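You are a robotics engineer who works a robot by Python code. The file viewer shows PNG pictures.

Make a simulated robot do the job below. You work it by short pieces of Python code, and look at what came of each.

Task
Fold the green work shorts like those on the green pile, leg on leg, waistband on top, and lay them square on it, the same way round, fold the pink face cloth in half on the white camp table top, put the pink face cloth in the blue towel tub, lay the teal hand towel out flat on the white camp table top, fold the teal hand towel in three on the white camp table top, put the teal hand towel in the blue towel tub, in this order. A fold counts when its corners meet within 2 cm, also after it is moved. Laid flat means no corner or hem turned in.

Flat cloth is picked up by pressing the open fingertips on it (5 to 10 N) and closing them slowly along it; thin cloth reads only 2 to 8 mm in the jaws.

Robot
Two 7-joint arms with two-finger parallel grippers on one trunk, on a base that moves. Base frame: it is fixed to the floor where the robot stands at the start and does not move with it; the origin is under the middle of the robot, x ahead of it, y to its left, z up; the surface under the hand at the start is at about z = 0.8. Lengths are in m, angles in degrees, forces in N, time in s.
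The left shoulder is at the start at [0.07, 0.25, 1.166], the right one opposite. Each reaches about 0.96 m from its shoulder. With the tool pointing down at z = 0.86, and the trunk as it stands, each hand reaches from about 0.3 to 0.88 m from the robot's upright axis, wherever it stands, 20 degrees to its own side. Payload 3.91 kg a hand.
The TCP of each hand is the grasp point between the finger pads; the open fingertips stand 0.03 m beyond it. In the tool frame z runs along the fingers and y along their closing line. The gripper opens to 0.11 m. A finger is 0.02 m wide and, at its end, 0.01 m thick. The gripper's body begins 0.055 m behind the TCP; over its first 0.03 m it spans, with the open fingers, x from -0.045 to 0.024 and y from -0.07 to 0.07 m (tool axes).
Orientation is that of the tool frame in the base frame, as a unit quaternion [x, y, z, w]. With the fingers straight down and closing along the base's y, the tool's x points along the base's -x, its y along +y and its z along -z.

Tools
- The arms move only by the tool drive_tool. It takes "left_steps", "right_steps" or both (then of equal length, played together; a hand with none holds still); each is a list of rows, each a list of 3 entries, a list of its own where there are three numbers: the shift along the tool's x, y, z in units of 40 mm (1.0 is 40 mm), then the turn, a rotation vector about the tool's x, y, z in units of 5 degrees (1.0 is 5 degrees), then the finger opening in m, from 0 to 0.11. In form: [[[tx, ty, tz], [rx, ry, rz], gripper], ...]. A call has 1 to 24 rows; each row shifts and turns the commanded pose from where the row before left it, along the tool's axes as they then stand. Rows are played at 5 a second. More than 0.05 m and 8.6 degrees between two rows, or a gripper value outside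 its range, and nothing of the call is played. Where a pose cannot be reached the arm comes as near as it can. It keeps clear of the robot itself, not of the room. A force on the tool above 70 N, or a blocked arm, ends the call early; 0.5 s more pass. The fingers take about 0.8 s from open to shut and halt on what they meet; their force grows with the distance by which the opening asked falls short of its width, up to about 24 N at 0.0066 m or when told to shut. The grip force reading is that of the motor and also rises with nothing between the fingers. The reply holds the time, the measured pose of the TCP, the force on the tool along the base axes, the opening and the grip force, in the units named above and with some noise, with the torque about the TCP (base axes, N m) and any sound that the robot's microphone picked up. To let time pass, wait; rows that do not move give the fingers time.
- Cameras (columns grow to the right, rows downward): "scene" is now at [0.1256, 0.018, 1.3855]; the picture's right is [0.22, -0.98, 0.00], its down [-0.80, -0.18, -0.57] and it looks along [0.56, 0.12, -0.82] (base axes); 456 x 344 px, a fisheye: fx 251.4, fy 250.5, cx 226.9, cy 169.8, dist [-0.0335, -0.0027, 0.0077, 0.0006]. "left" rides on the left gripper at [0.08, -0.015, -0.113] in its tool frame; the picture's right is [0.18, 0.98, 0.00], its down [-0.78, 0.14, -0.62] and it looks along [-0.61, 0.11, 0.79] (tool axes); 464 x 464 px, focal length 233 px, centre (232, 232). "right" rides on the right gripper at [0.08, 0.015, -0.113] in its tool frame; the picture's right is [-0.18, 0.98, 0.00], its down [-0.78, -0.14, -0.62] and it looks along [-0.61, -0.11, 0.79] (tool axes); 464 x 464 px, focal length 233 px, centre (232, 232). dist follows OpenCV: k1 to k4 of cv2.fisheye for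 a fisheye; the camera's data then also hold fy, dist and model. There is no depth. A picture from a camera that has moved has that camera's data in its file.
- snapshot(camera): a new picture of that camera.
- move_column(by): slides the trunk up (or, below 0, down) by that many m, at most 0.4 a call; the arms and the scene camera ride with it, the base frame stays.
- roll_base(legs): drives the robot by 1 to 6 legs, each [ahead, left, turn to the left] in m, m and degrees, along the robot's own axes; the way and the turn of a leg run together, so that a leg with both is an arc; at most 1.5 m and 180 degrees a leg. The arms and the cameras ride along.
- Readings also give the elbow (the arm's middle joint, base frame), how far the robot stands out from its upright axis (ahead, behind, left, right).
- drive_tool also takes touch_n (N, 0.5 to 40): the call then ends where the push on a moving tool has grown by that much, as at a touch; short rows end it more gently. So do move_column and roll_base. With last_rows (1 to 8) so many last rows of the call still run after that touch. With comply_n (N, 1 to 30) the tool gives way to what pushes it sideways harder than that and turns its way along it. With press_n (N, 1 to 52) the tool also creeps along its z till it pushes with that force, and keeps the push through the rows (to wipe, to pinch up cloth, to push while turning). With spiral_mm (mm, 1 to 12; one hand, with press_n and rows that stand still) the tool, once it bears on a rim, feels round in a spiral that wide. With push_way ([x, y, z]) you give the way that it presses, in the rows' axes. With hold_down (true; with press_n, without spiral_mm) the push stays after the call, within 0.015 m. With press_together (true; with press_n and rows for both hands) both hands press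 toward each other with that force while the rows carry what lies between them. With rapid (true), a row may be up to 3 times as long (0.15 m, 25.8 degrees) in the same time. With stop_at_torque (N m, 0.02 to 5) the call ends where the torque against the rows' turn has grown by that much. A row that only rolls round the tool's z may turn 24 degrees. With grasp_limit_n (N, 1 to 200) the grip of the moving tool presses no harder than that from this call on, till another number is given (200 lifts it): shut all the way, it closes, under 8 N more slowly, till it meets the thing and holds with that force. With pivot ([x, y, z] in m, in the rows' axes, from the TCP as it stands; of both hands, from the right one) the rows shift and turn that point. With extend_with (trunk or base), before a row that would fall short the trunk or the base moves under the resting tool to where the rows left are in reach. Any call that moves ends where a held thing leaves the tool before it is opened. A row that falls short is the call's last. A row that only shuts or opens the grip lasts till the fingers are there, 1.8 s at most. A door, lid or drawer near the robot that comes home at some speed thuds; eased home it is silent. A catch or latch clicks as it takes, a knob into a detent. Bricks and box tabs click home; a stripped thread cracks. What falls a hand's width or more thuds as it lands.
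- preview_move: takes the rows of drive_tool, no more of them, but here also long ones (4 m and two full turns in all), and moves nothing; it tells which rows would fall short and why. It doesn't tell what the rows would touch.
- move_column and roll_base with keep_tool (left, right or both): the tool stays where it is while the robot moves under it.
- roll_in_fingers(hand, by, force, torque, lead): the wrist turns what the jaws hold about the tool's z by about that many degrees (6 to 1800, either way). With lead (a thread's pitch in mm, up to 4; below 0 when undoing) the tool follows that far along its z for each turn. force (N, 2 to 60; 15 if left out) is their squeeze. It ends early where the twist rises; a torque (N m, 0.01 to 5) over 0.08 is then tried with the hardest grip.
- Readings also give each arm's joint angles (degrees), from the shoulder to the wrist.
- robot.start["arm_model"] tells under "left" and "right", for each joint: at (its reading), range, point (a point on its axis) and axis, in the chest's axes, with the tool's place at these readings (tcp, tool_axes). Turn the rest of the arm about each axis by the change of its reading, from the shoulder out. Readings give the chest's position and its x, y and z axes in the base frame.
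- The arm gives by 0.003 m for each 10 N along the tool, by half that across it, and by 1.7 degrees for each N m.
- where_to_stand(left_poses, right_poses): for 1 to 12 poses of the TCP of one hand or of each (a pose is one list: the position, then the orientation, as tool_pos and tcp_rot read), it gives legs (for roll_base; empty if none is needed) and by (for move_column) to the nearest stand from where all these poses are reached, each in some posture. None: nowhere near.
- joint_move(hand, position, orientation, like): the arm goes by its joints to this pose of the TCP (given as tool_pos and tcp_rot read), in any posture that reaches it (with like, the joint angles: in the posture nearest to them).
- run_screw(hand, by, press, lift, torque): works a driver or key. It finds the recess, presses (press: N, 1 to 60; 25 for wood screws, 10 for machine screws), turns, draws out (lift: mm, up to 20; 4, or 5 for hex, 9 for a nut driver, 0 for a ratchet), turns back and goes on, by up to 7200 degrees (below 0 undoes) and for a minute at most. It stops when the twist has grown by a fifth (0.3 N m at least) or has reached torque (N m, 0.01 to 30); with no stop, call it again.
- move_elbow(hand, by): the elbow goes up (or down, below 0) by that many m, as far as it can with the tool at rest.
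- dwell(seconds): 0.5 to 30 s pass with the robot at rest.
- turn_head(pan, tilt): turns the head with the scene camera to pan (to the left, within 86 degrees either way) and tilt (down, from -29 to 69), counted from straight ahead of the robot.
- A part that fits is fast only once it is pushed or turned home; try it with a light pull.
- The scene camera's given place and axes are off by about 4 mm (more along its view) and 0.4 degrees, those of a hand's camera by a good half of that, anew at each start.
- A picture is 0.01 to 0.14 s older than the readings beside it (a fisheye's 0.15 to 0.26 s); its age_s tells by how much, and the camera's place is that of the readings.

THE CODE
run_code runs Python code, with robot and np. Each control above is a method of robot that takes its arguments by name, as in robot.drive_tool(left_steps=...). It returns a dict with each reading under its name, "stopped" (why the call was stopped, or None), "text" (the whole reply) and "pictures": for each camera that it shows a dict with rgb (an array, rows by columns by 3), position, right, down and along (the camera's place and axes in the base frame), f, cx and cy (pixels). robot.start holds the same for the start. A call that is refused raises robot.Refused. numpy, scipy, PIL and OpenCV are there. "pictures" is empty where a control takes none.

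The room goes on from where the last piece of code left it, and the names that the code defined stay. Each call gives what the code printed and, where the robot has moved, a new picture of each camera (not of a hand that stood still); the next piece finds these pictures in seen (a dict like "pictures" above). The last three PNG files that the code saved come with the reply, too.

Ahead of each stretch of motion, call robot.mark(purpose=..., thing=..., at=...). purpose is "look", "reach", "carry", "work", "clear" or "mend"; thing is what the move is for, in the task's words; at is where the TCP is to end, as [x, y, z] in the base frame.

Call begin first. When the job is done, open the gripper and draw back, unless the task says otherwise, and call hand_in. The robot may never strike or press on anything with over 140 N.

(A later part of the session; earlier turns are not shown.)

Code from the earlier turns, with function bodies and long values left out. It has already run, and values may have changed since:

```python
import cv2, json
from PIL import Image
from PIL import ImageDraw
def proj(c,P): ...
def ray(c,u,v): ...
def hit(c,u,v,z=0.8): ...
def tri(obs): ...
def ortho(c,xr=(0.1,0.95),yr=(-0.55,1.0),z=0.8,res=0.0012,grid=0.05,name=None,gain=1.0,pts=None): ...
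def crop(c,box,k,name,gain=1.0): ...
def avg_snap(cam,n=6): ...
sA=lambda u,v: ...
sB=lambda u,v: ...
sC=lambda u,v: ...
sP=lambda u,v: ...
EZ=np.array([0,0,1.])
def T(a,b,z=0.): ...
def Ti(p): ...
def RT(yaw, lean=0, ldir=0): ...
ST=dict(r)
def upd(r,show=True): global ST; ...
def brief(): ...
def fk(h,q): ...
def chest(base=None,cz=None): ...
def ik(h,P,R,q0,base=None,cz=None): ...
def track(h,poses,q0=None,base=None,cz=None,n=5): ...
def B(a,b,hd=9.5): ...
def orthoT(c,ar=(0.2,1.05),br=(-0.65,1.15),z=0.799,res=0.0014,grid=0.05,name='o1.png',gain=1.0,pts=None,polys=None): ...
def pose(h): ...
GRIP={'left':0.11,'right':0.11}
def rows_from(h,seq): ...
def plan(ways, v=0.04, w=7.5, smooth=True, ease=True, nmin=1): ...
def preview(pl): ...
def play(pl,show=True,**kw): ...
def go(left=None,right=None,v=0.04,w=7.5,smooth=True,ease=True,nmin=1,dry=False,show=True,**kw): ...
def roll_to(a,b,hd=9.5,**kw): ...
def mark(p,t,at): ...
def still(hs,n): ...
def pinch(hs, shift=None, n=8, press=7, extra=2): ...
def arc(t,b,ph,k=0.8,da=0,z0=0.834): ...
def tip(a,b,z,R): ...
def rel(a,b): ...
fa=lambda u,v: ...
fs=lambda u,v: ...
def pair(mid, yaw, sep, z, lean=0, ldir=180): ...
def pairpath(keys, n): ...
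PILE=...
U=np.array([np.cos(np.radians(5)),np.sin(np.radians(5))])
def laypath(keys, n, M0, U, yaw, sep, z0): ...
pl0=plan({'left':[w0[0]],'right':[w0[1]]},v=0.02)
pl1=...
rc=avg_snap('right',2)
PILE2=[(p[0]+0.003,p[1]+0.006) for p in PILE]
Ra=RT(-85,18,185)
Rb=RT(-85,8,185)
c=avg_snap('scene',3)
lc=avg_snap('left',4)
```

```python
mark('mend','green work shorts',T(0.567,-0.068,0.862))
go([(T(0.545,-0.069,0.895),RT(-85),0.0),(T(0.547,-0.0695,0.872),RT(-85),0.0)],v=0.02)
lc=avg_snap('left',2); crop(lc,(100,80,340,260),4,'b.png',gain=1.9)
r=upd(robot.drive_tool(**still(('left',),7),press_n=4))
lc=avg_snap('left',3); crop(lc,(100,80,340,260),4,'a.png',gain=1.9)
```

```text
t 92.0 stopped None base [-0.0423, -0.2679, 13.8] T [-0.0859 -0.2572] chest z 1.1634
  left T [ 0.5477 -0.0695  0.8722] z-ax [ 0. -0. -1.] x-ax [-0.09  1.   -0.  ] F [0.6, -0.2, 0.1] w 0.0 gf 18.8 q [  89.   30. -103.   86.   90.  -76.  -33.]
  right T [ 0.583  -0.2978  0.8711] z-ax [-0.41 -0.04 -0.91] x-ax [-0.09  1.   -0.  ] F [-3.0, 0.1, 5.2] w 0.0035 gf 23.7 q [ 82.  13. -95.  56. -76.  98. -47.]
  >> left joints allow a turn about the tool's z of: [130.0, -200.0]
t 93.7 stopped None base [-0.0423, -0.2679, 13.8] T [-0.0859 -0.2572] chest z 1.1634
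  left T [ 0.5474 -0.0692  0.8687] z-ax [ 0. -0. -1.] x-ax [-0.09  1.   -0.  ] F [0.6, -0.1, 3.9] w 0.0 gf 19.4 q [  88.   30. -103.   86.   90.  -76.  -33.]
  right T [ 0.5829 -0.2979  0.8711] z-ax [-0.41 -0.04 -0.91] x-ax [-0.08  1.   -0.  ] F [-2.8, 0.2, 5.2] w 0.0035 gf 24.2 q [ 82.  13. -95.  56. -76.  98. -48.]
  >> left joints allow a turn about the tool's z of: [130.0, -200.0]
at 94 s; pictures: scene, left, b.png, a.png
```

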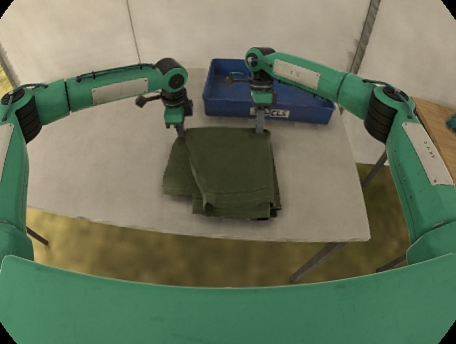

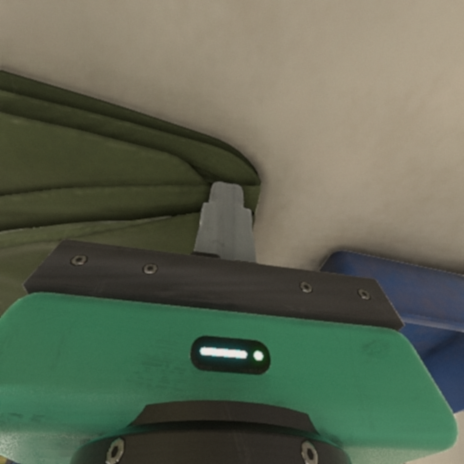

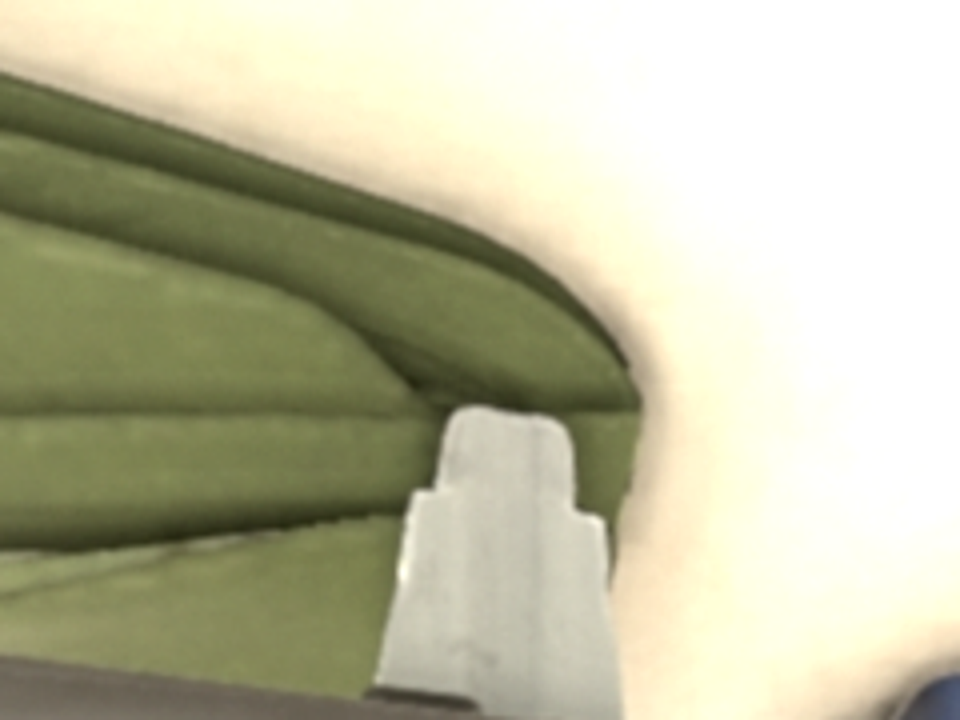

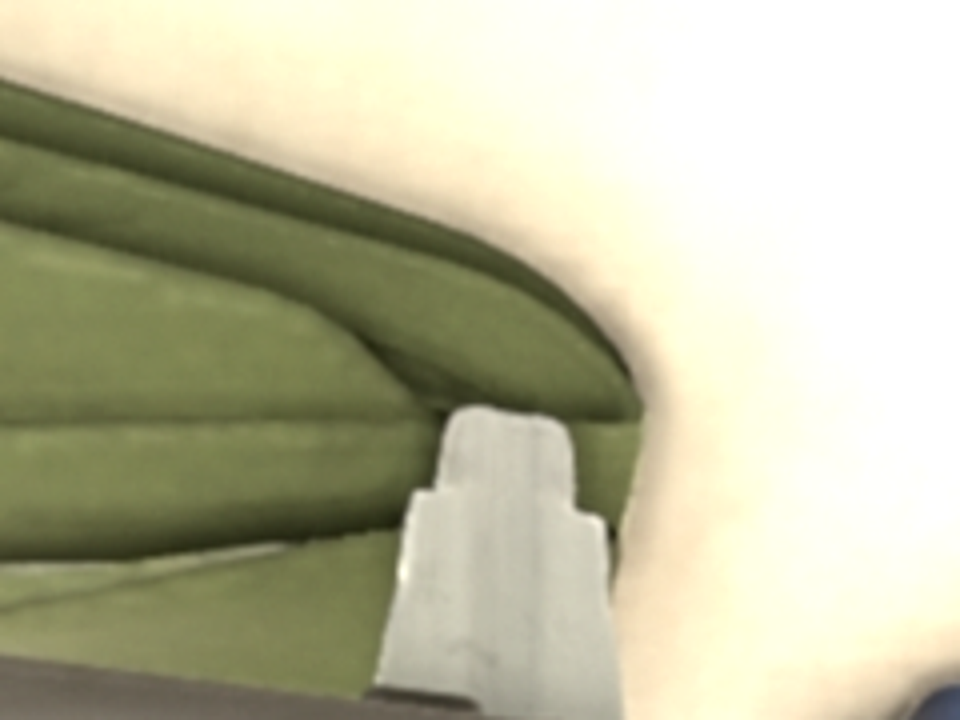

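```python
def slide(h,vec,n,press=3,**kw):
    P,R=pose(h); s=R.inv().apply(vec); s[2]=0
    return upd(robot.drive_tool(**{h+'_steps':[[list(map(float,s/n/0.04)),[0,0,0],GRIP[h]]]*n},press_n=press,**kw))
r=slide('left',T(U[0],U[1])*0.019,4,3)
go([(pose('left')[0]+[0,0,0.02],None,None),(T(0.49,-0.065,0.927),RT(-85),0.0)],v=0.022)
lc_old=lc
c=avg_snap('scene',3); lc=avg_snap('left',4)
_=orthoT(lc,ar=(0.26,0.64),br=(-0.22,0.0),z=0.835,res=0.0004,grid=0.02,name='o3.png',gain=1.8,polys=[PILE2])
crop(lc,(20,40,420,260),3.2,'a.png',gain=1.9)
crop(c,(140,100,300,235),7,'c.png',gain=2.2)
```

```text
t 94.9 stopped None base [-0.0423, -0.2679, 13.8] T [-0.0859 -0.2572] chest z 1.1634
  left T [ 0.5663 -0.068   0.8675] z-ax [-0. -0. -1.] x-ax [-0.09  1.   -0.  ] F [0.6, -0.1, -0.1] w 0.0 gf 18.7 q [  88.   28. -103.   81.   90.  -76.  -36.]
  right T [ 0.5832 -0.2978  0.8709] z-ax [-0.41 -0.04 -0.91] x-ax [-0.09  1.   -0.  ] F [-2.9, 0.0, 5.4] w 0.0035 gf 24.1 q [ 82.  13. -95.  56. -76.  98. -47.]
  >> left joints allow a turn about the tool's z of: [130.0, -200.0]
t 96.6 stopped None base [-0.0423, -0.2679, 13.8] T [-0.0859 -0.2572] chest z 1.1631
  left T [ 0.4894 -0.0646  0.9266] z-ax [ 0.01 -0.   -1.  ] x-ax [-0.09  1.   -0.  ] F [0.7, -0.2, 0.0] w 0.0 gf 19.0 q [  94.   36. -102.  100.   91.  -80.  -26.]
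  right T [ 0.5835 -0.2976  0.8709] z-ax [-0.42 -0.03 -0.91] x-ax [-0.09  1.    0.  ] F [-2.4, -0.7, 5.2] w 0.0035 gf 24.2 q [ 82.  13. -95.  55. -76.  99. -48.]
  >> left joints allow a turn about the tool's z of: [140.0, -210.0]
at 97 s; pictures: scene, left, o3.png, a.png, c.png
```

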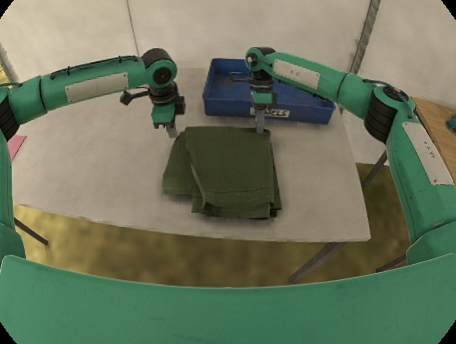

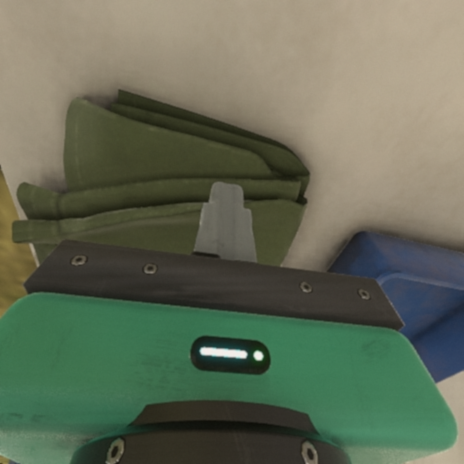

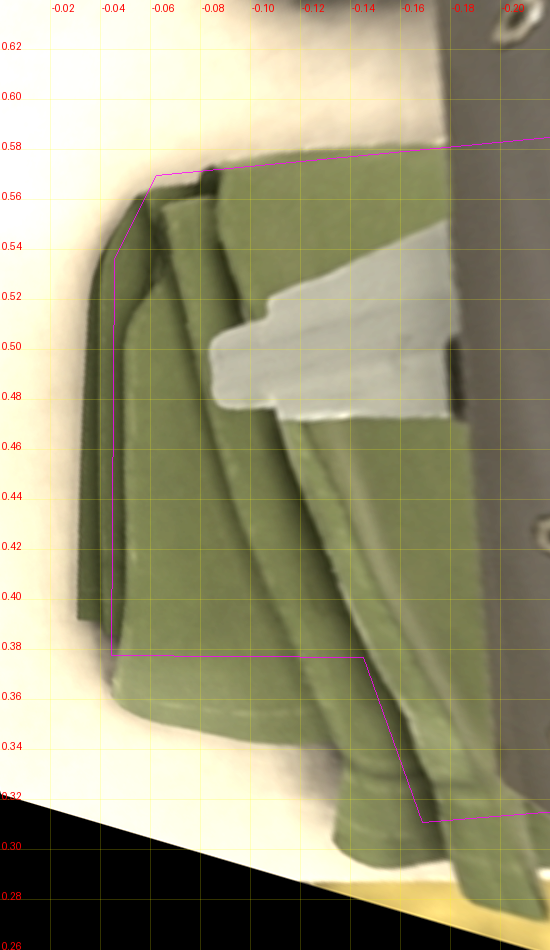

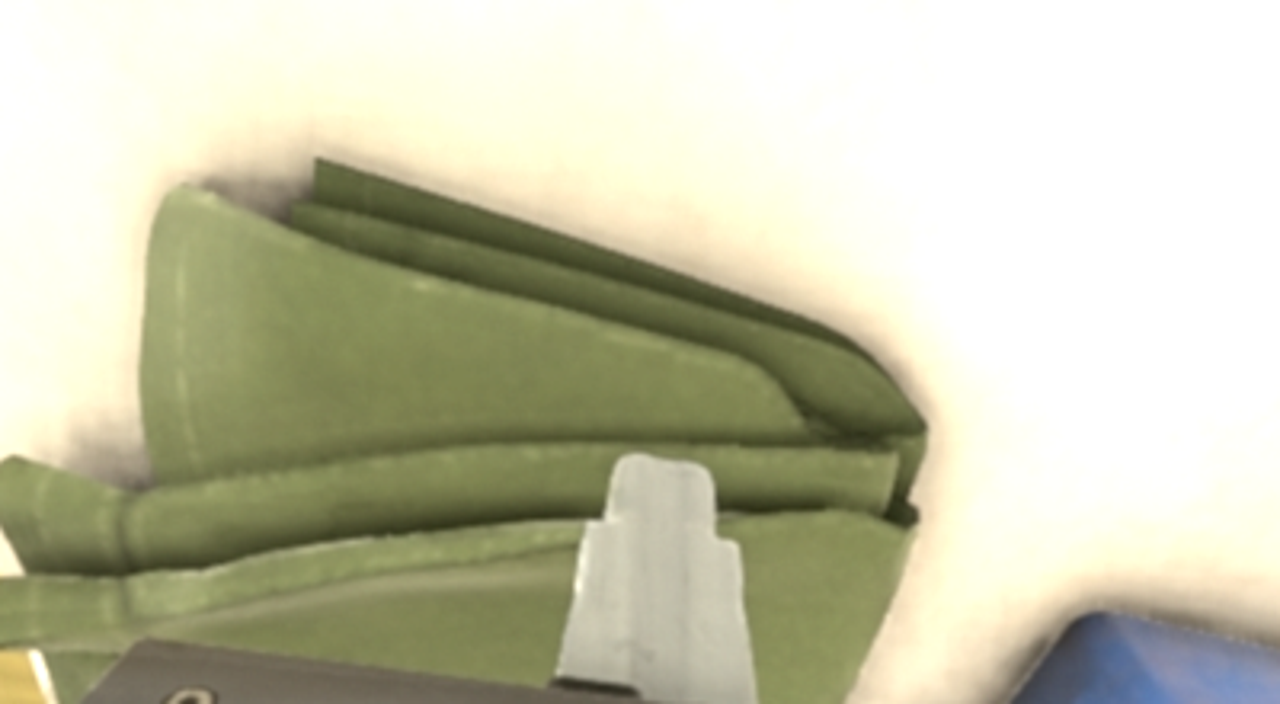

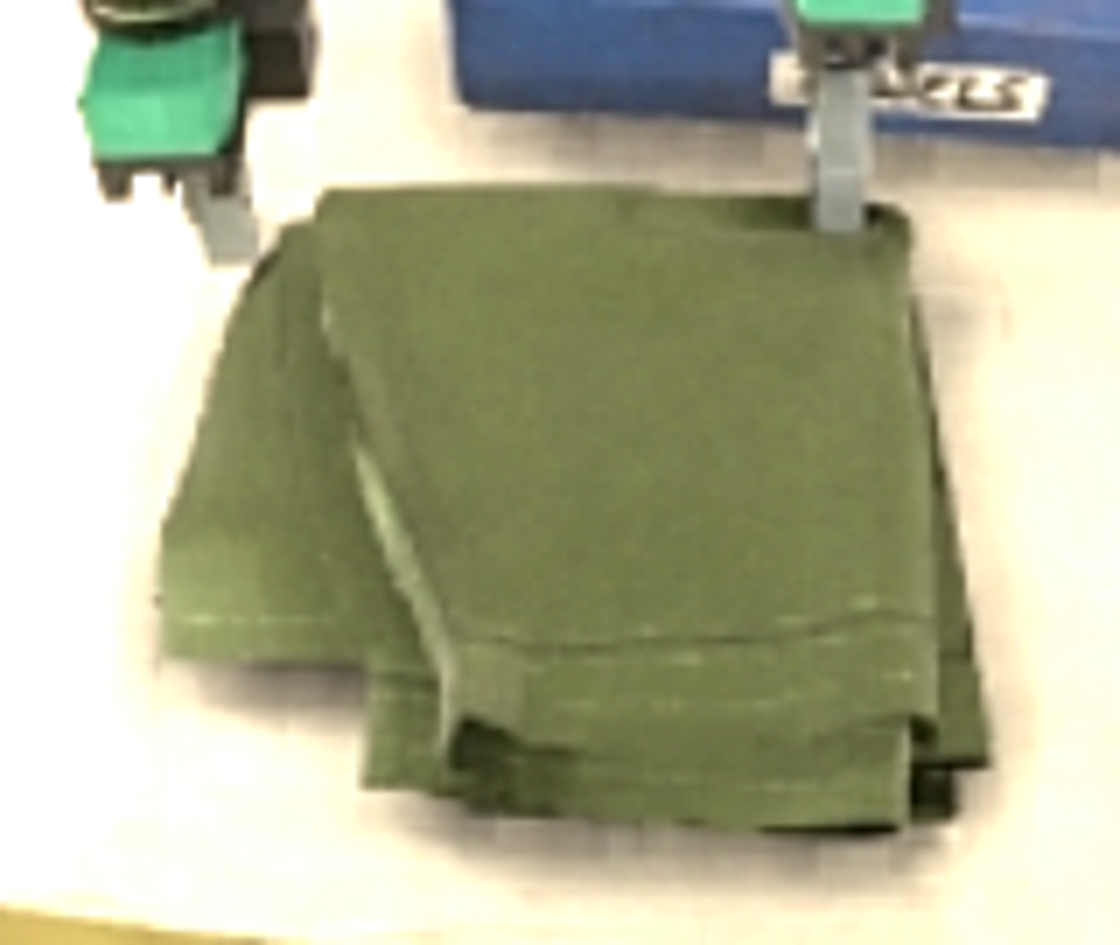

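```python
mark('mend','green work shorts',T(0.505,-0.052,0.865))
go([(T(0.476,-0.0535,0.895),RT(-85),0.0),(T(0.476,-0.0535,0.870),RT(-85),0.0)],v=0.02,show=False)
r=upd(robot.drive_tool(**still(('left',),5),press_n=8))
lc1=avg_snap('left',2)
r=slide('left',T(U[0],U[1])*0.027,7,8)
lc2=avg_snap('left',2); c=avg_snap('scene',3)
crop(lc1,(0,20,340,260),3,'a.png',gain=1.9); crop(lc2,(0,20,340,260),3,'b.png',gain=1.9); crop(c,(140,100,300,235),7,'c.png',gain=2.2)
```

```text
t 99.1 stopped None base [-0.0423, -0.2679, 13.8] T [-0.0859 -0.2572] chest z 1.1632
  left T [ 0.4759 -0.0542  0.8659] z-ax [-0. -0. -1.] x-ax [-0.1  1.  -0. ] F [0.5, 1.0, 9.6] w 0.0 gf 18.9 q [  88.   37. -104.  101.   86.  -76.  -25.]
  right T [ 0.5833 -0.2976  0.871 ] z-ax [-0.42 -0.03 -0.91] x-ax [-0.09  1.    0.  ] F [-2.2, -0.6, 5.3] w 0.0035 gf 24.1 q [ 82.  13. -95.  55. -76.  99. -48.]
  >> left joints allow a turn about the tool's z of: [140.0, -200.0]
t 100.9 stopped None base [-0.0423, -0.2679, 13.8] T [-0.0859 -0.2572] chest z 1.1632
  left T [ 0.5016 -0.0527  0.8659] z-ax [-0.01 -0.   -1.  ] x-ax [-0.09  1.   -0.  ] F [-4.0, -0.9, 7.3] w 0.0 gf 18.3 q [  88.   36. -102.   95.   87.  -76.  -29.]
  right T [ 0.5833 -0.2977  0.8711] z-ax [-0.42 -0.03 -0.91] x-ax [-0.09  1.    0.  ] F [-2.0, -0.5, 5.2] w 0.0035 gf 23.5 q [ 82.  13. -95.  55. -76.  99. -48.]
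  >> left joints allow a turn about the tool's z of: [140.0, -200.0]
at 101 s; pictures: scene, left, a.png, b.png, c.png
```

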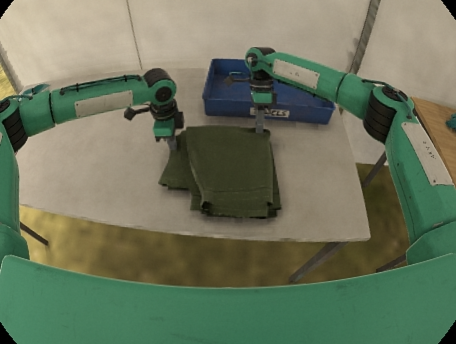

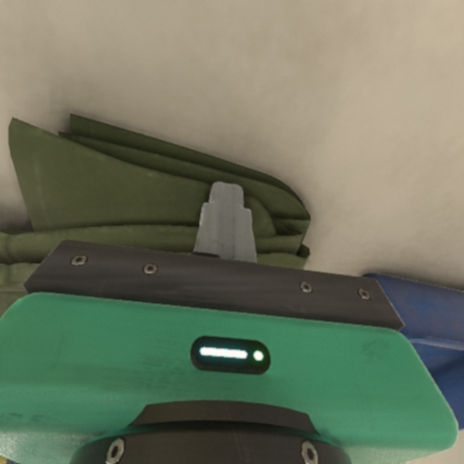

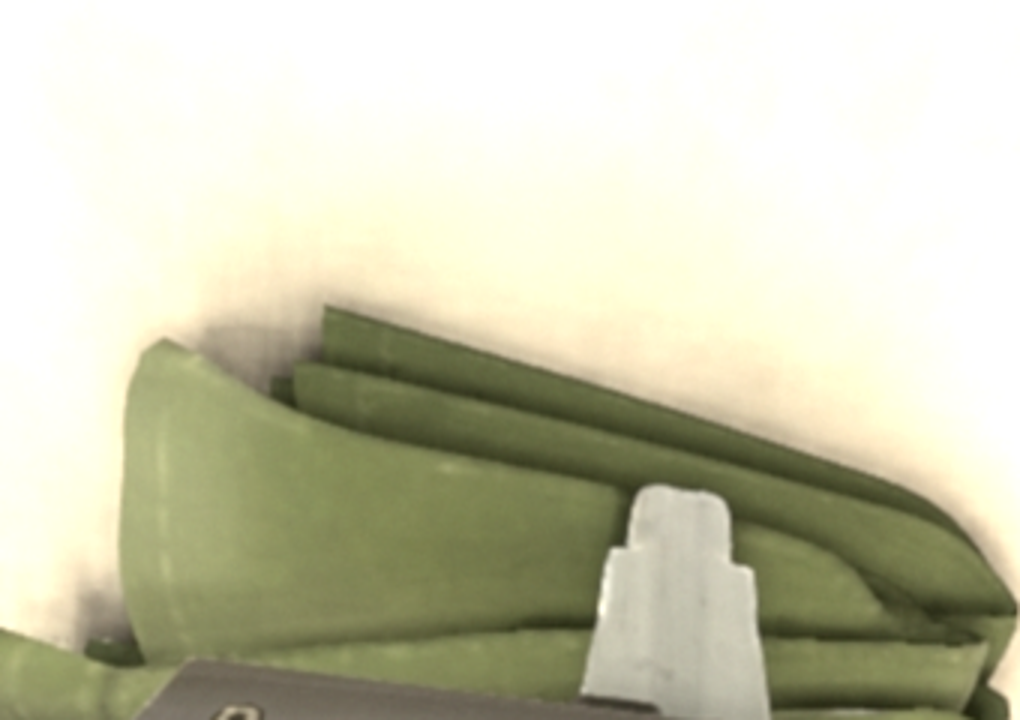

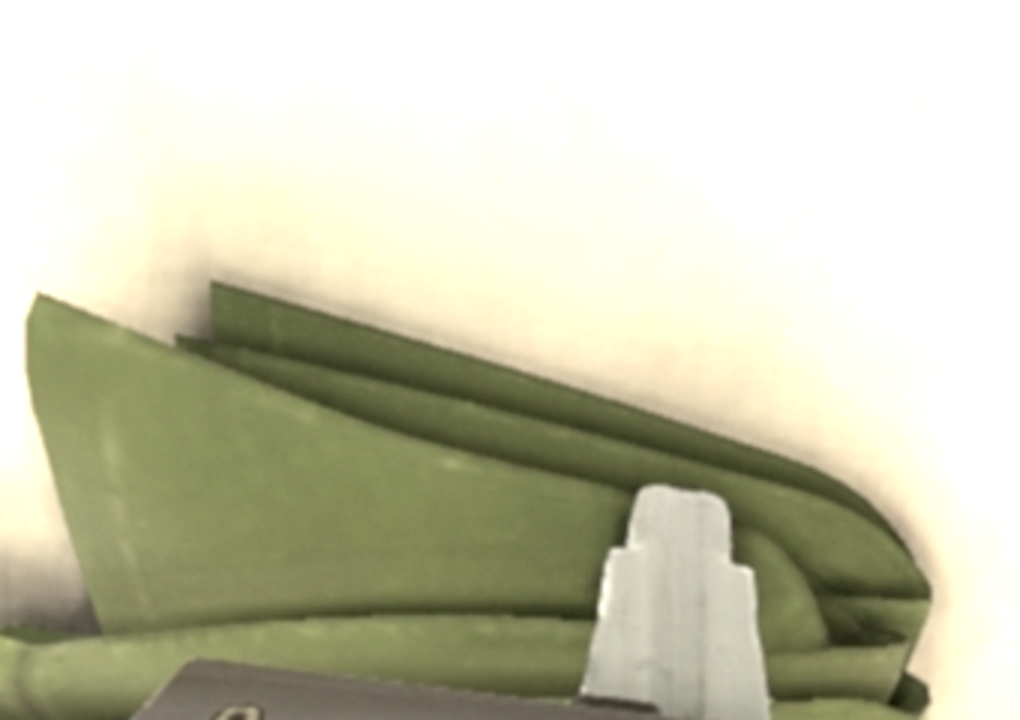

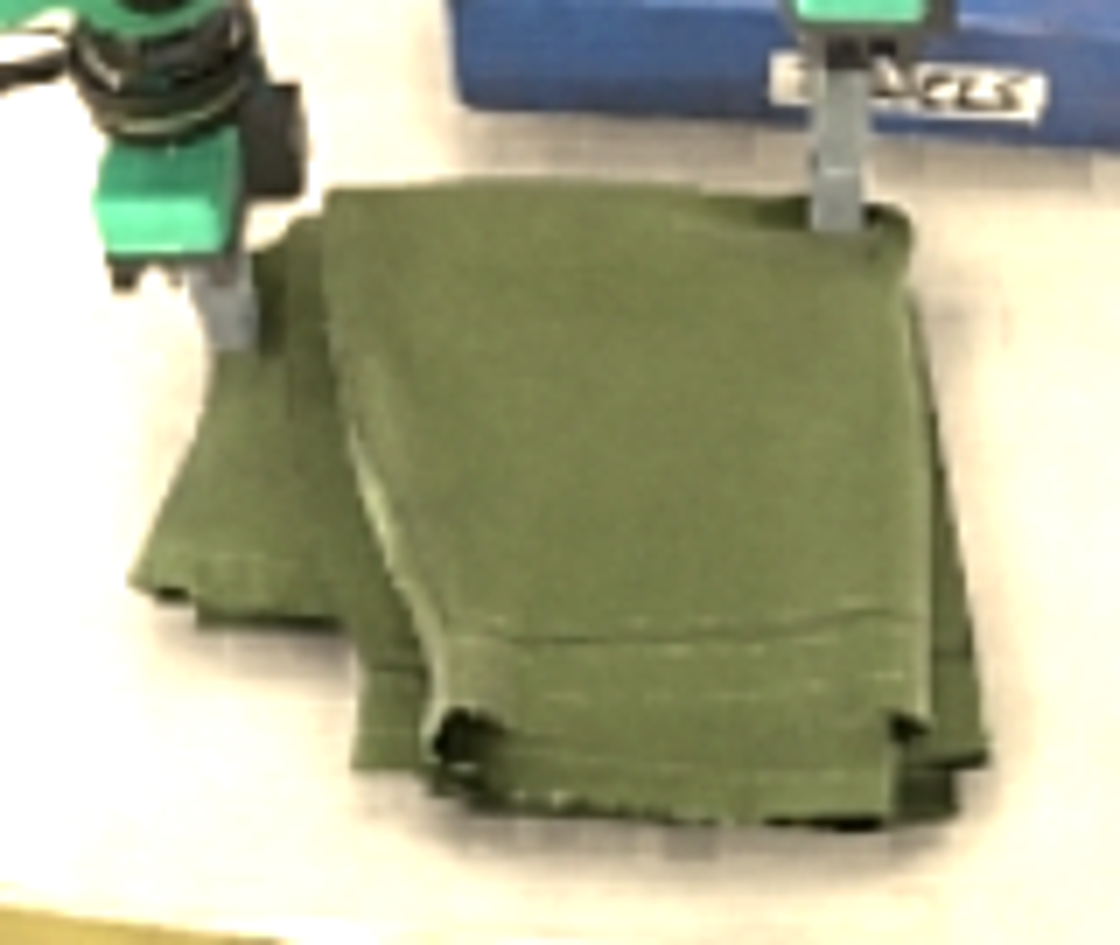

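```python
mark('look','green work shorts',T(0.40,-0.09,0.92))
Rv=RT(-15,35,-15)
W=[(pose('left')[0]+[0,0,0.03],None,None),(T(0.40,-0.075,0.915),Rv,0.07)]
p=go(W,dry=True)
if 'every row' in p['text']:
    go(W,v=0.03)
    lc=avg_snap('left',5); c=avg_snap('scene',3)
    crop(lc,(40,0,464,270),3,'a.png',gain=1.9); crop(c,(140,100,300,235),7,'c.png',gain=2.2); print(Ti(lc['position']))
```

```text
rows 13 every row is in reach
t 104.0 stopped None base [-0.0423, -0.2679, 13.8] T [-0.0859 -0.2572] chest z 1.1631
  left T [ 0.4014 -0.0743  0.9109] z-ax [ 0.56 -0.15 -0.81] x-ax [-0.79  0.21 -0.58] F [1.4, -0.3, -0.5] w 0.0702 gf 0.1 q [ 78.  51. -95. 133.  41. -71.  71.]
  right T [ 0.5836 -0.2976  0.871 ] z-ax [-0.42 -0.03 -0.91] x-ax [-0.09  1.    0.  ] F [-2.1, -0.5, 5.4] w 0.0035 gf 24.2 q [ 82.  13. -95.  55. -76.  99. -48.]
  >> left joints allow a turn about the tool's z of: [280.0, -180.0]
[ 0.2713 -0.0555  0.9565]
at 104 s; pictures: scene, left, a.png, c.png
```

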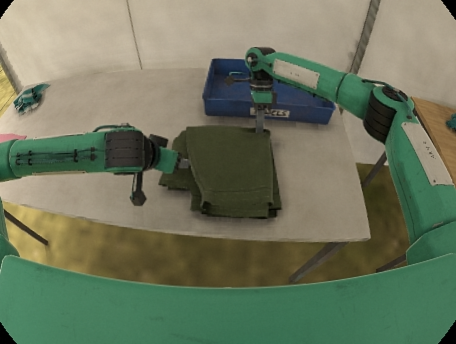

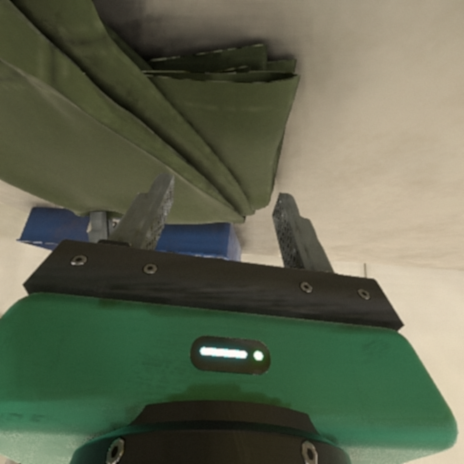

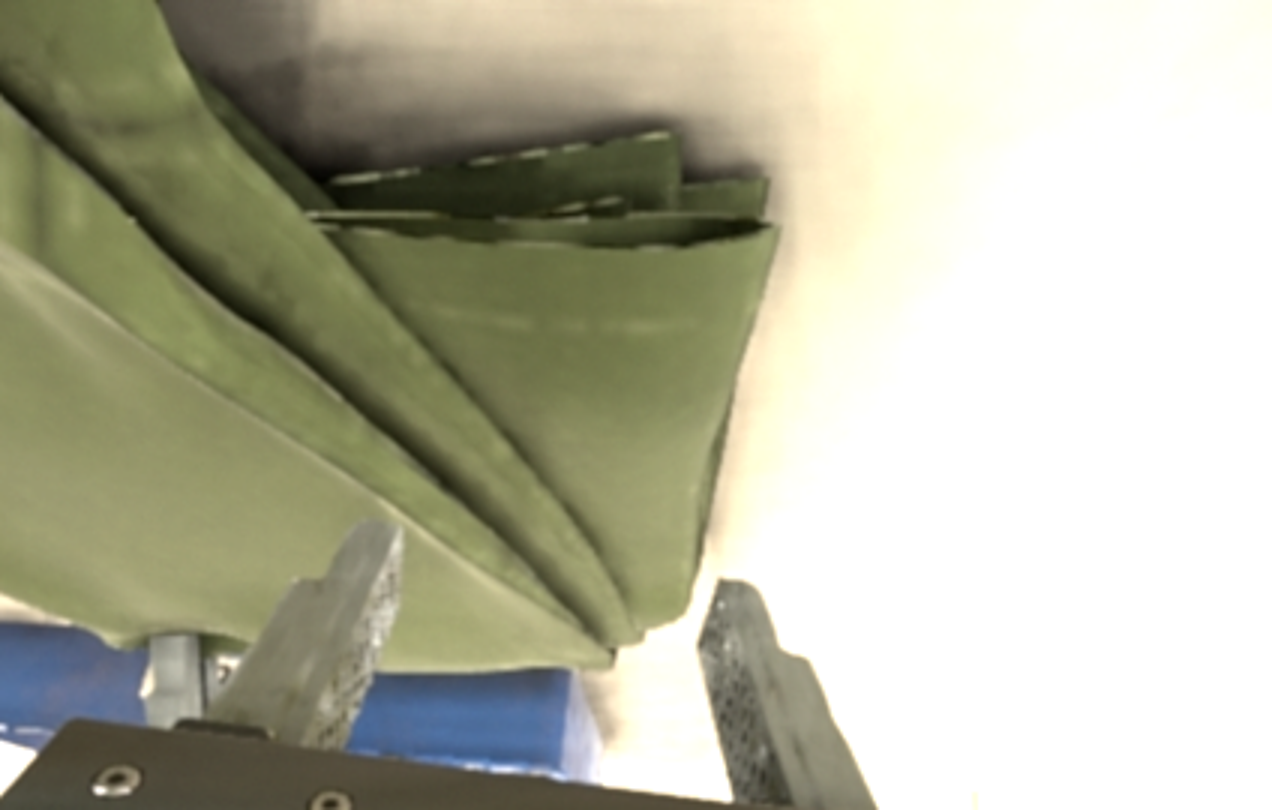

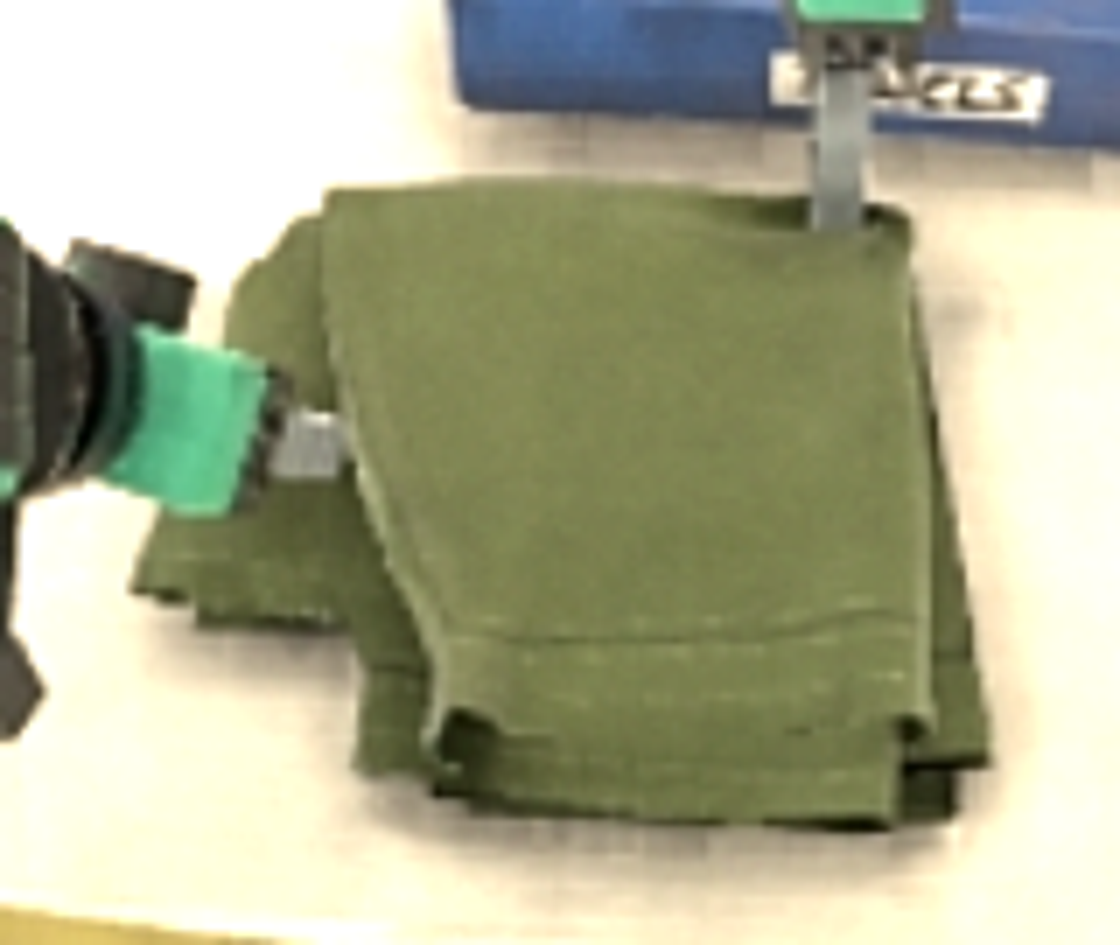

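```python
def campose(h,cam,R):
    off=np.array([0.08,-0.015 if h=='left' else 0.015,-0.113]); return cam-R.apply(off)
Rv=RT(-20,78,-20); Pv=campose('left',T(0.195,0.01,0.818),Rv); print(Ti(Pv))
Rm=RT(-18,58,-18); Pm=campose('left',T(0.215,-0.02,0.89),Rm); print(Ti(Pm))
W=[(Pm,Rm,0.07),(Pv,Rv,0.07)]
p=go(W,dry=True)
q=track('left',[(Pm,Rm),(Pv,Rv)])
```

```text
[ 0.3196 -0.0194  0.8728]
[ 0.3511 -0.0484  0.898 ]
rows 7 every row is in reach
left [ 0.3511 -0.0484  0.898 ] q [  77.   61. -114.  142.   -5.  -61.   91.] err mm 3.9 deg 0.1 worst 3.9 elbow [0.14 0.35 1.11]
left [ 0.3196 -0.0194  0.8728] q [  74.   64. -133.  138.  -53.  -64.  115.] err mm 0.0 deg 0.0 worst 3.2 elbow [0.11 0.36 1.1 ]
at 104 s; pictures: scene
```

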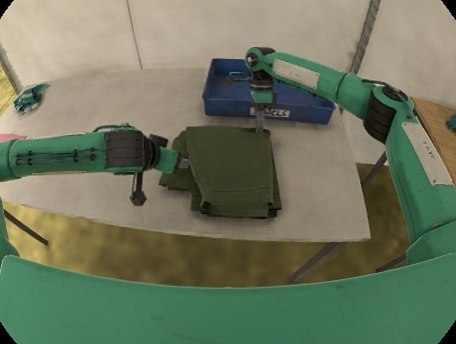

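```python
lc_a=lc
mark('look','green work shorts',Pv)
go(W,v=0.025,w=6)
lc=avg_snap('left',6); print(Ti(lc['position']))
im=np.clip((lc['rgb']/255.)**0.6*330,0,255).astype(np.uint8)[::-1,::-1]
Image.fromarray(im).crop((90,250,400,400)).resize((310*4,150*4),Image.BICUBIC).save('a.png')
```

```text
t 107.0 stopped None base [-0.0423, -0.2679, 13.8] T [-0.0859 -0.2572] chest z 1.1631
  left T [ 0.3196 -0.0185  0.8723] z-ax [ 0.92 -0.33 -0.21] x-ax [-0.2   0.07 -0.98] F [0.8, -0.4, 0.0] w 0.0702 gf 0.1 q [  45.   71. -100.  138.  -51.  -52.  106.]
  right T [ 0.5832 -0.2975  0.8713] z-ax [-0.41 -0.04 -0.91] x-ax [-0.09  1.    0.  ] F [-1.8, -0.7, 5.2] w 0.0035 gf 24.2 q [ 82.  13. -95.  55. -76.  99. -48.]
  >> left joints allow a turn about the tool's z of: [290.0, -70.0]
[0.1951 0.0115 0.8183]
at 107 s; pictures: scene, left, a.png
```

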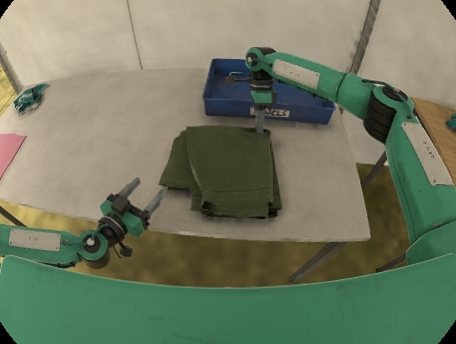

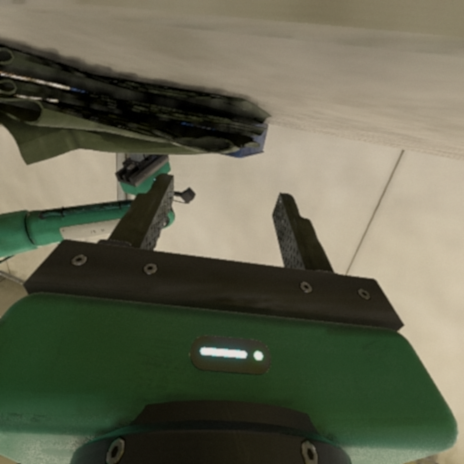

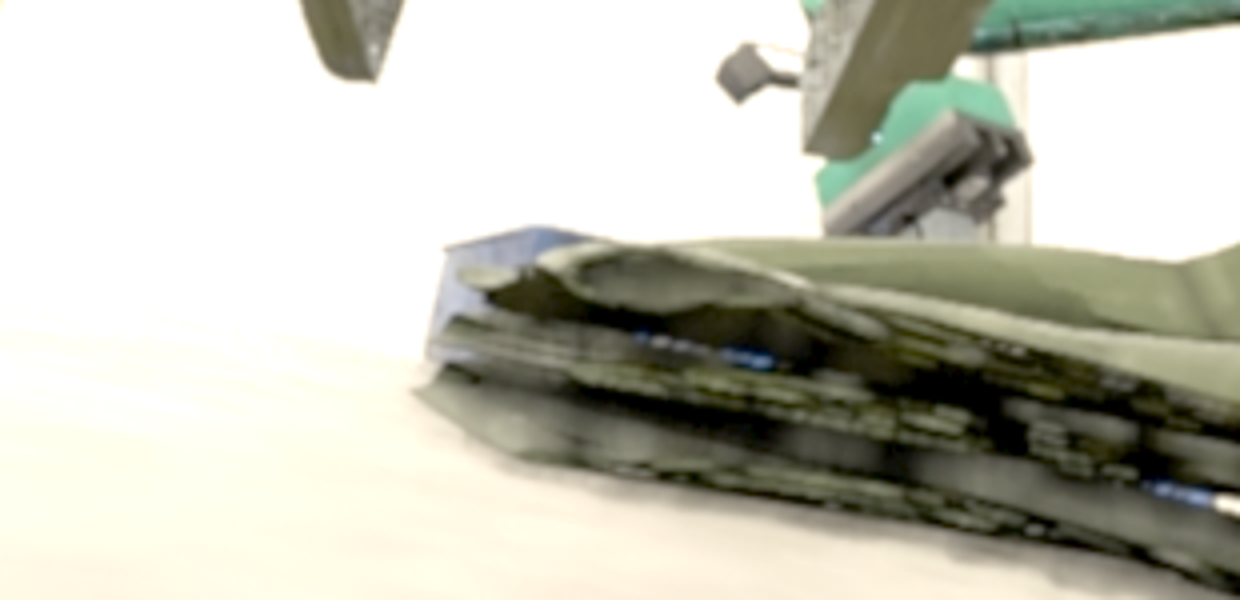

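```python
ims=[robot.snapshot(camera='left')['pictures']['left']['rgb'].astype(float) for i in range(16)]
M=np.mean(ims,0); lc_low=dict(lc); lc_low['rgb']=M
def view(c,center,dist_px=900,size=(1300,500),name='a.png',gam=0.55,gain=380,pts=()):
    # level virtual camera at the same place, aimed at a point
    o=np.asarray(c['position']); f=center-o; f/=np.linalg.norm(f); rt=np.cross(f,EZ); rt/=np.linalg.norm(rt); dn=np.cross(f,rt)
    u,v=np.meshgrid(np.arange(size[0])-size[0]/2,np.arange(size[1])-size[1]/2)
    P=o+f+u[...,None]*rt/dist_px+v[...,None]*dn/dist_px; uv=proj(c,P).astype(np.float32)
    im=cv2.remap(np.asarray(c['rgb'],np.float32),uv[...,0],uv[...,1],cv2.INTER_CUBIC)
    I=Image.fromarray(np.clip((np.maximum(im,0)/255.)**gam*gain,0,255).astype(np.uint8)); D=ImageDraw.Draw(I)
    for n,p in pts:
        d=p-o; x=d@rt/(d@f)*dist_px+size[0]/2; y=d@dn/(d@f)*dist_px+size[1]/2; D.ellipse([x-3,y-3,x+3,y+3],outline='red'); D.text((x+4,y-14),n,fill='red')
    I.save(name)
    return dict(position=o,right=rt,down=dn,along=f,f=dist_px,cx=size[0]/2,cy=size[1]/2)
vc=view(lc_low,T(0.37,-0.075,0.83),1700,pts=[('%.2f'%b,T(0.375,b,0.86)) for b in np.arange(-0.02,-0.15,-0.02)])
vc2=view(lc_low,T(0.32,-0.19,0.835),1500,name='b.png')
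```

```text
at 107 s; pictures: a.png, b.png
```

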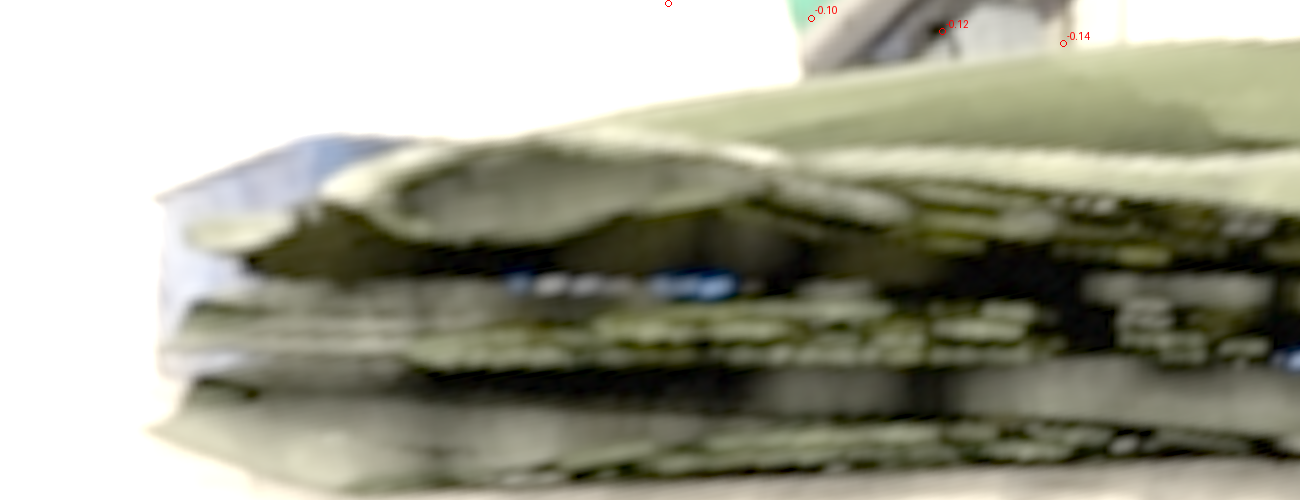

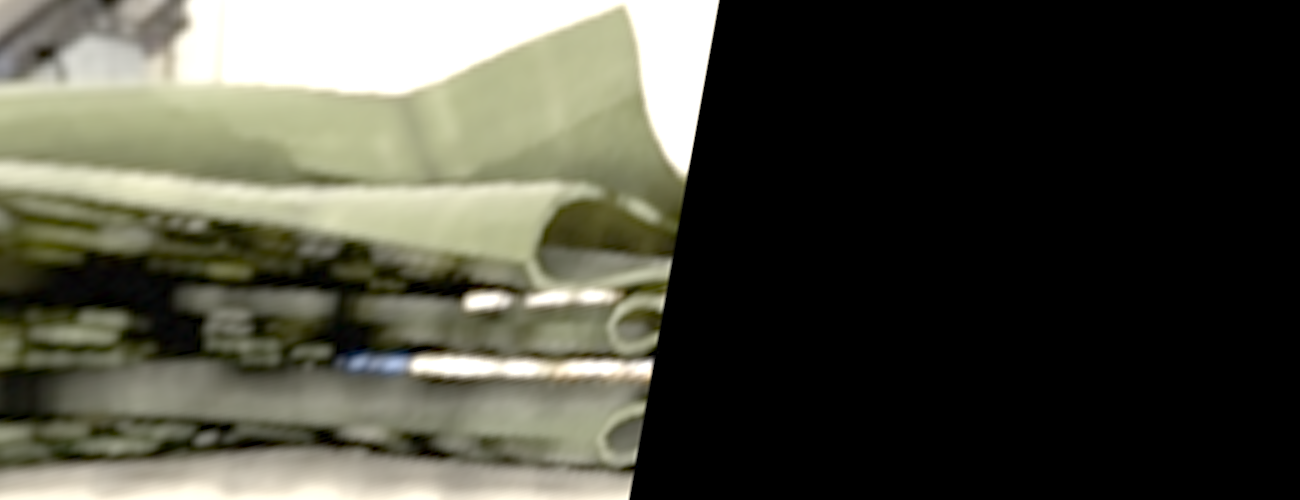

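```python
fa=lambda u,v:(lc_a,40+u/3-.5,v/3-.5)
p,e=tri([fa(778,228),(vc,328,192)]); print('L2 corner',Ti(p),e)
pts=[]
for n,o in dict(up1=fa(650,247),up2=fa(500,243),up3=fa(400,232),end=fa(325,226),lo1=fa(650,214),lo2=fa(500,217),lo3=fa(400,214),lo4=fa(310,214)).items():
    for z in (0.832,0.84): 
        P=hit(*o,z); print(n,z,Ti(P),np.round(proj(vc,P)))
Image.fromarray(np.clip((lc_low['rgb'][::-1,::-1]/255.)**0.45*420,0,255).astype(np.uint8)).crop((195,300,345,365)).resize((150*9,65*9),Image.LANCZOS).save('a.png')
_=view(lc_a,T(0.37,-0.08,0.835),1500,name='b.png',gam=0.8,gain=480)
```

```text
L2 corner [ 0.3714 -0.0399  0.8346] [array([3.9, 1.8]), array([21.4,  6.8])]
up1 0.832 [ 0.3757 -0.0656  0.832 ] [556. 233.]
up1 0.84 [ 0.3689 -0.065   0.84  ] [574. 158.]
up2 0.832 [ 0.3739 -0.0953  0.832 ] [784. 240.]
up2 0.84 [ 0.3673 -0.0927  0.84  ] [794. 169.]
up3 0.832 [ 0.371 -0.115  0.832] [931. 243.]
up3 0.84 [ 0.3646 -0.1112  0.84  ] [936. 174.]
end 0.832 [ 0.3692 -0.13    0.832 ] [1035.  245.]
end 0.84 [ 0.3629 -0.1252  0.84  ] [1036.  178.]
lo1 0.832 [ 0.3689 -0.0655  0.832 ] [579. 229.]
lo1 0.84 [ 0.3626 -0.0649  0.84  ] [597. 152.]
lo2 0.832 [ 0.3685 -0.0941  0.832 ] [799. 237.]
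lo2 0.84 [ 0.3623 -0.0916  0.84  ] [808. 164.]
lo3 0.832 [ 0.3673 -0.1136  0.832 ] [940. 241.]
lo3 0.84 [ 0.3611 -0.1099  0.84  ] [944. 170.]
lo4 0.832 [ 0.3666 -0.1319  0.832 ] [1060.  245.]
lo4 0.84 [ 0.3605 -0.127   0.84  ] [1060.  176.]
at 107 s; pictures: a.png, b.png
```

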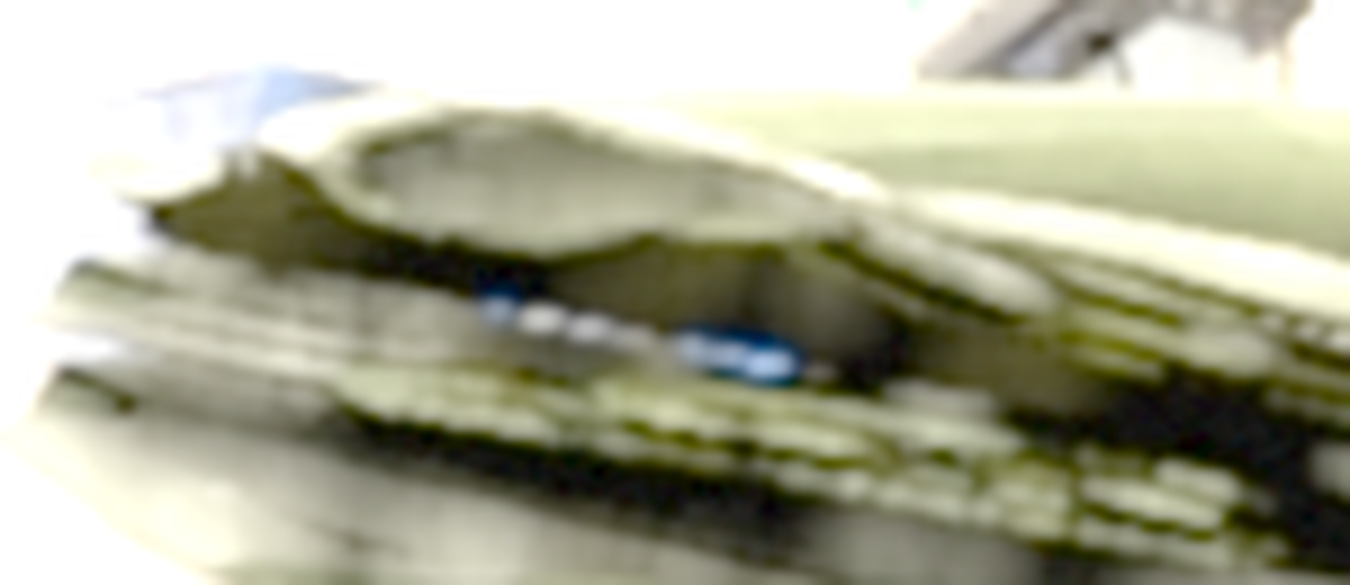

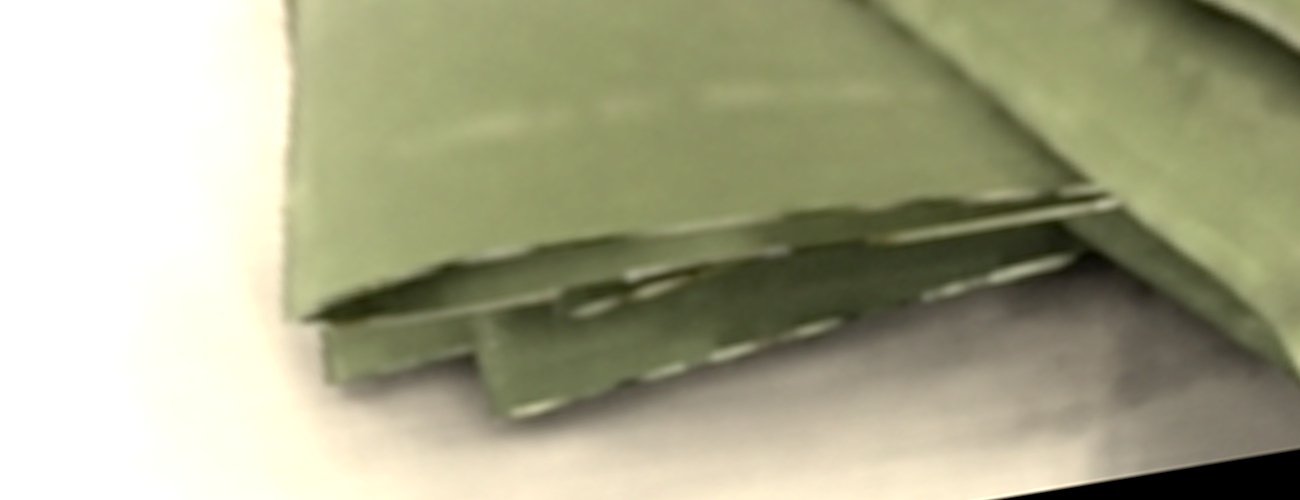

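```python
vc2_=vc2
Rs=RT(-90,68,-90); Ps=campose('left',T(0.375,0.135,0.839),Rs)
R1=RT(-30,72,-30); P1=campose('left',T(0.195,0.05,0.865),R1)
R2=RT(-65,68,-65); P2=campose('left',T(0.29,0.125,0.868),R2)
W=[(P1,R1,0.07),(P2,R2,0.07),(Ps,Rs,0.07)]
pl=plan({'left':W},v=0.025,w=6)
print([ (np.round(Ti(p+R.apply([0.08,-0.015,-0.113])),3)) for p,R,g in pl['left']])
p=preview(pl)
if 'every row' in p['text']:
    mark('look','green work shorts',Ps); play(pl)
    ims=[robot.snapshot(camera='left')['pictures']['left'] for i in range(12)]
    lc_side=dict(ims[-1]); lc_side['rgb']=np.mean([i['rgb'].astype(float) for i in ims],0); print(Ti(lc_side['position']))
    vs=view(lc_side,T(0.43,-0.045,0.835),1100,size=(1400,400),gam=0.6,gain=400,pts=[('%.2f'%a,T(a,-0.045,0.86)) for a in np.arange(0.34,0.55,0.02)])
    vs2=view(lc_side,T(0.33,-0.10,0.845),1800,size=(1200,600),gam=0.6,gain=380,name='b.png')
```

```text
[array([0.194, 0.022, 0.833]), array([0.194, 0.043, 0.86 ]), array([0.199, 0.06 , 0.866]), array([0.21 , 0.075, 0.867]), array([0.226, 0.089, 0.868]), array([0.244, 0.102, 0.868]), array([0.264, 0.113, 0.868]), array([0.284, 0.123, 0.868]), array([0.303, 0.129, 0.866]), array([0.323, 0.134, 0.86 ]), array([0.344, 0.136, 0.853]), array([0.365, 0.136, 0.844]), array([0.375, 0.135, 0.839])]
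rows 13 every row is in reach
t 110.4 stopped None base [-0.0423, -0.2679, 13.8] T [-0.0859 -0.2572] chest z 1.1631
  left T [ 0.3905 -0.0003  0.8714] z-ax [-0.   -0.93 -0.37] x-ax [ 0.    0.37 -0.93] F [0.6, -0.4, 0.0] w 0.0702 gf 0.0 q [ 34.  61. -52. 103. -47.  59.  94.]
  right T [ 0.5835 -0.2975  0.8711] z-ax [-0.42 -0.03 -0.91] x-ax [-0.09  1.    0.  ] F [-2.0, -0.6, 5.2] w 0.0035 gf 23.7 q [ 82.  13. -95.  55. -76.  99. -48.]
  >> left joints allow a turn about the tool's z of: [280.0, -90.0]
[0.3767 0.1344 0.8393]
at 110 s; pictures: scene, left, a.png, b.png
```

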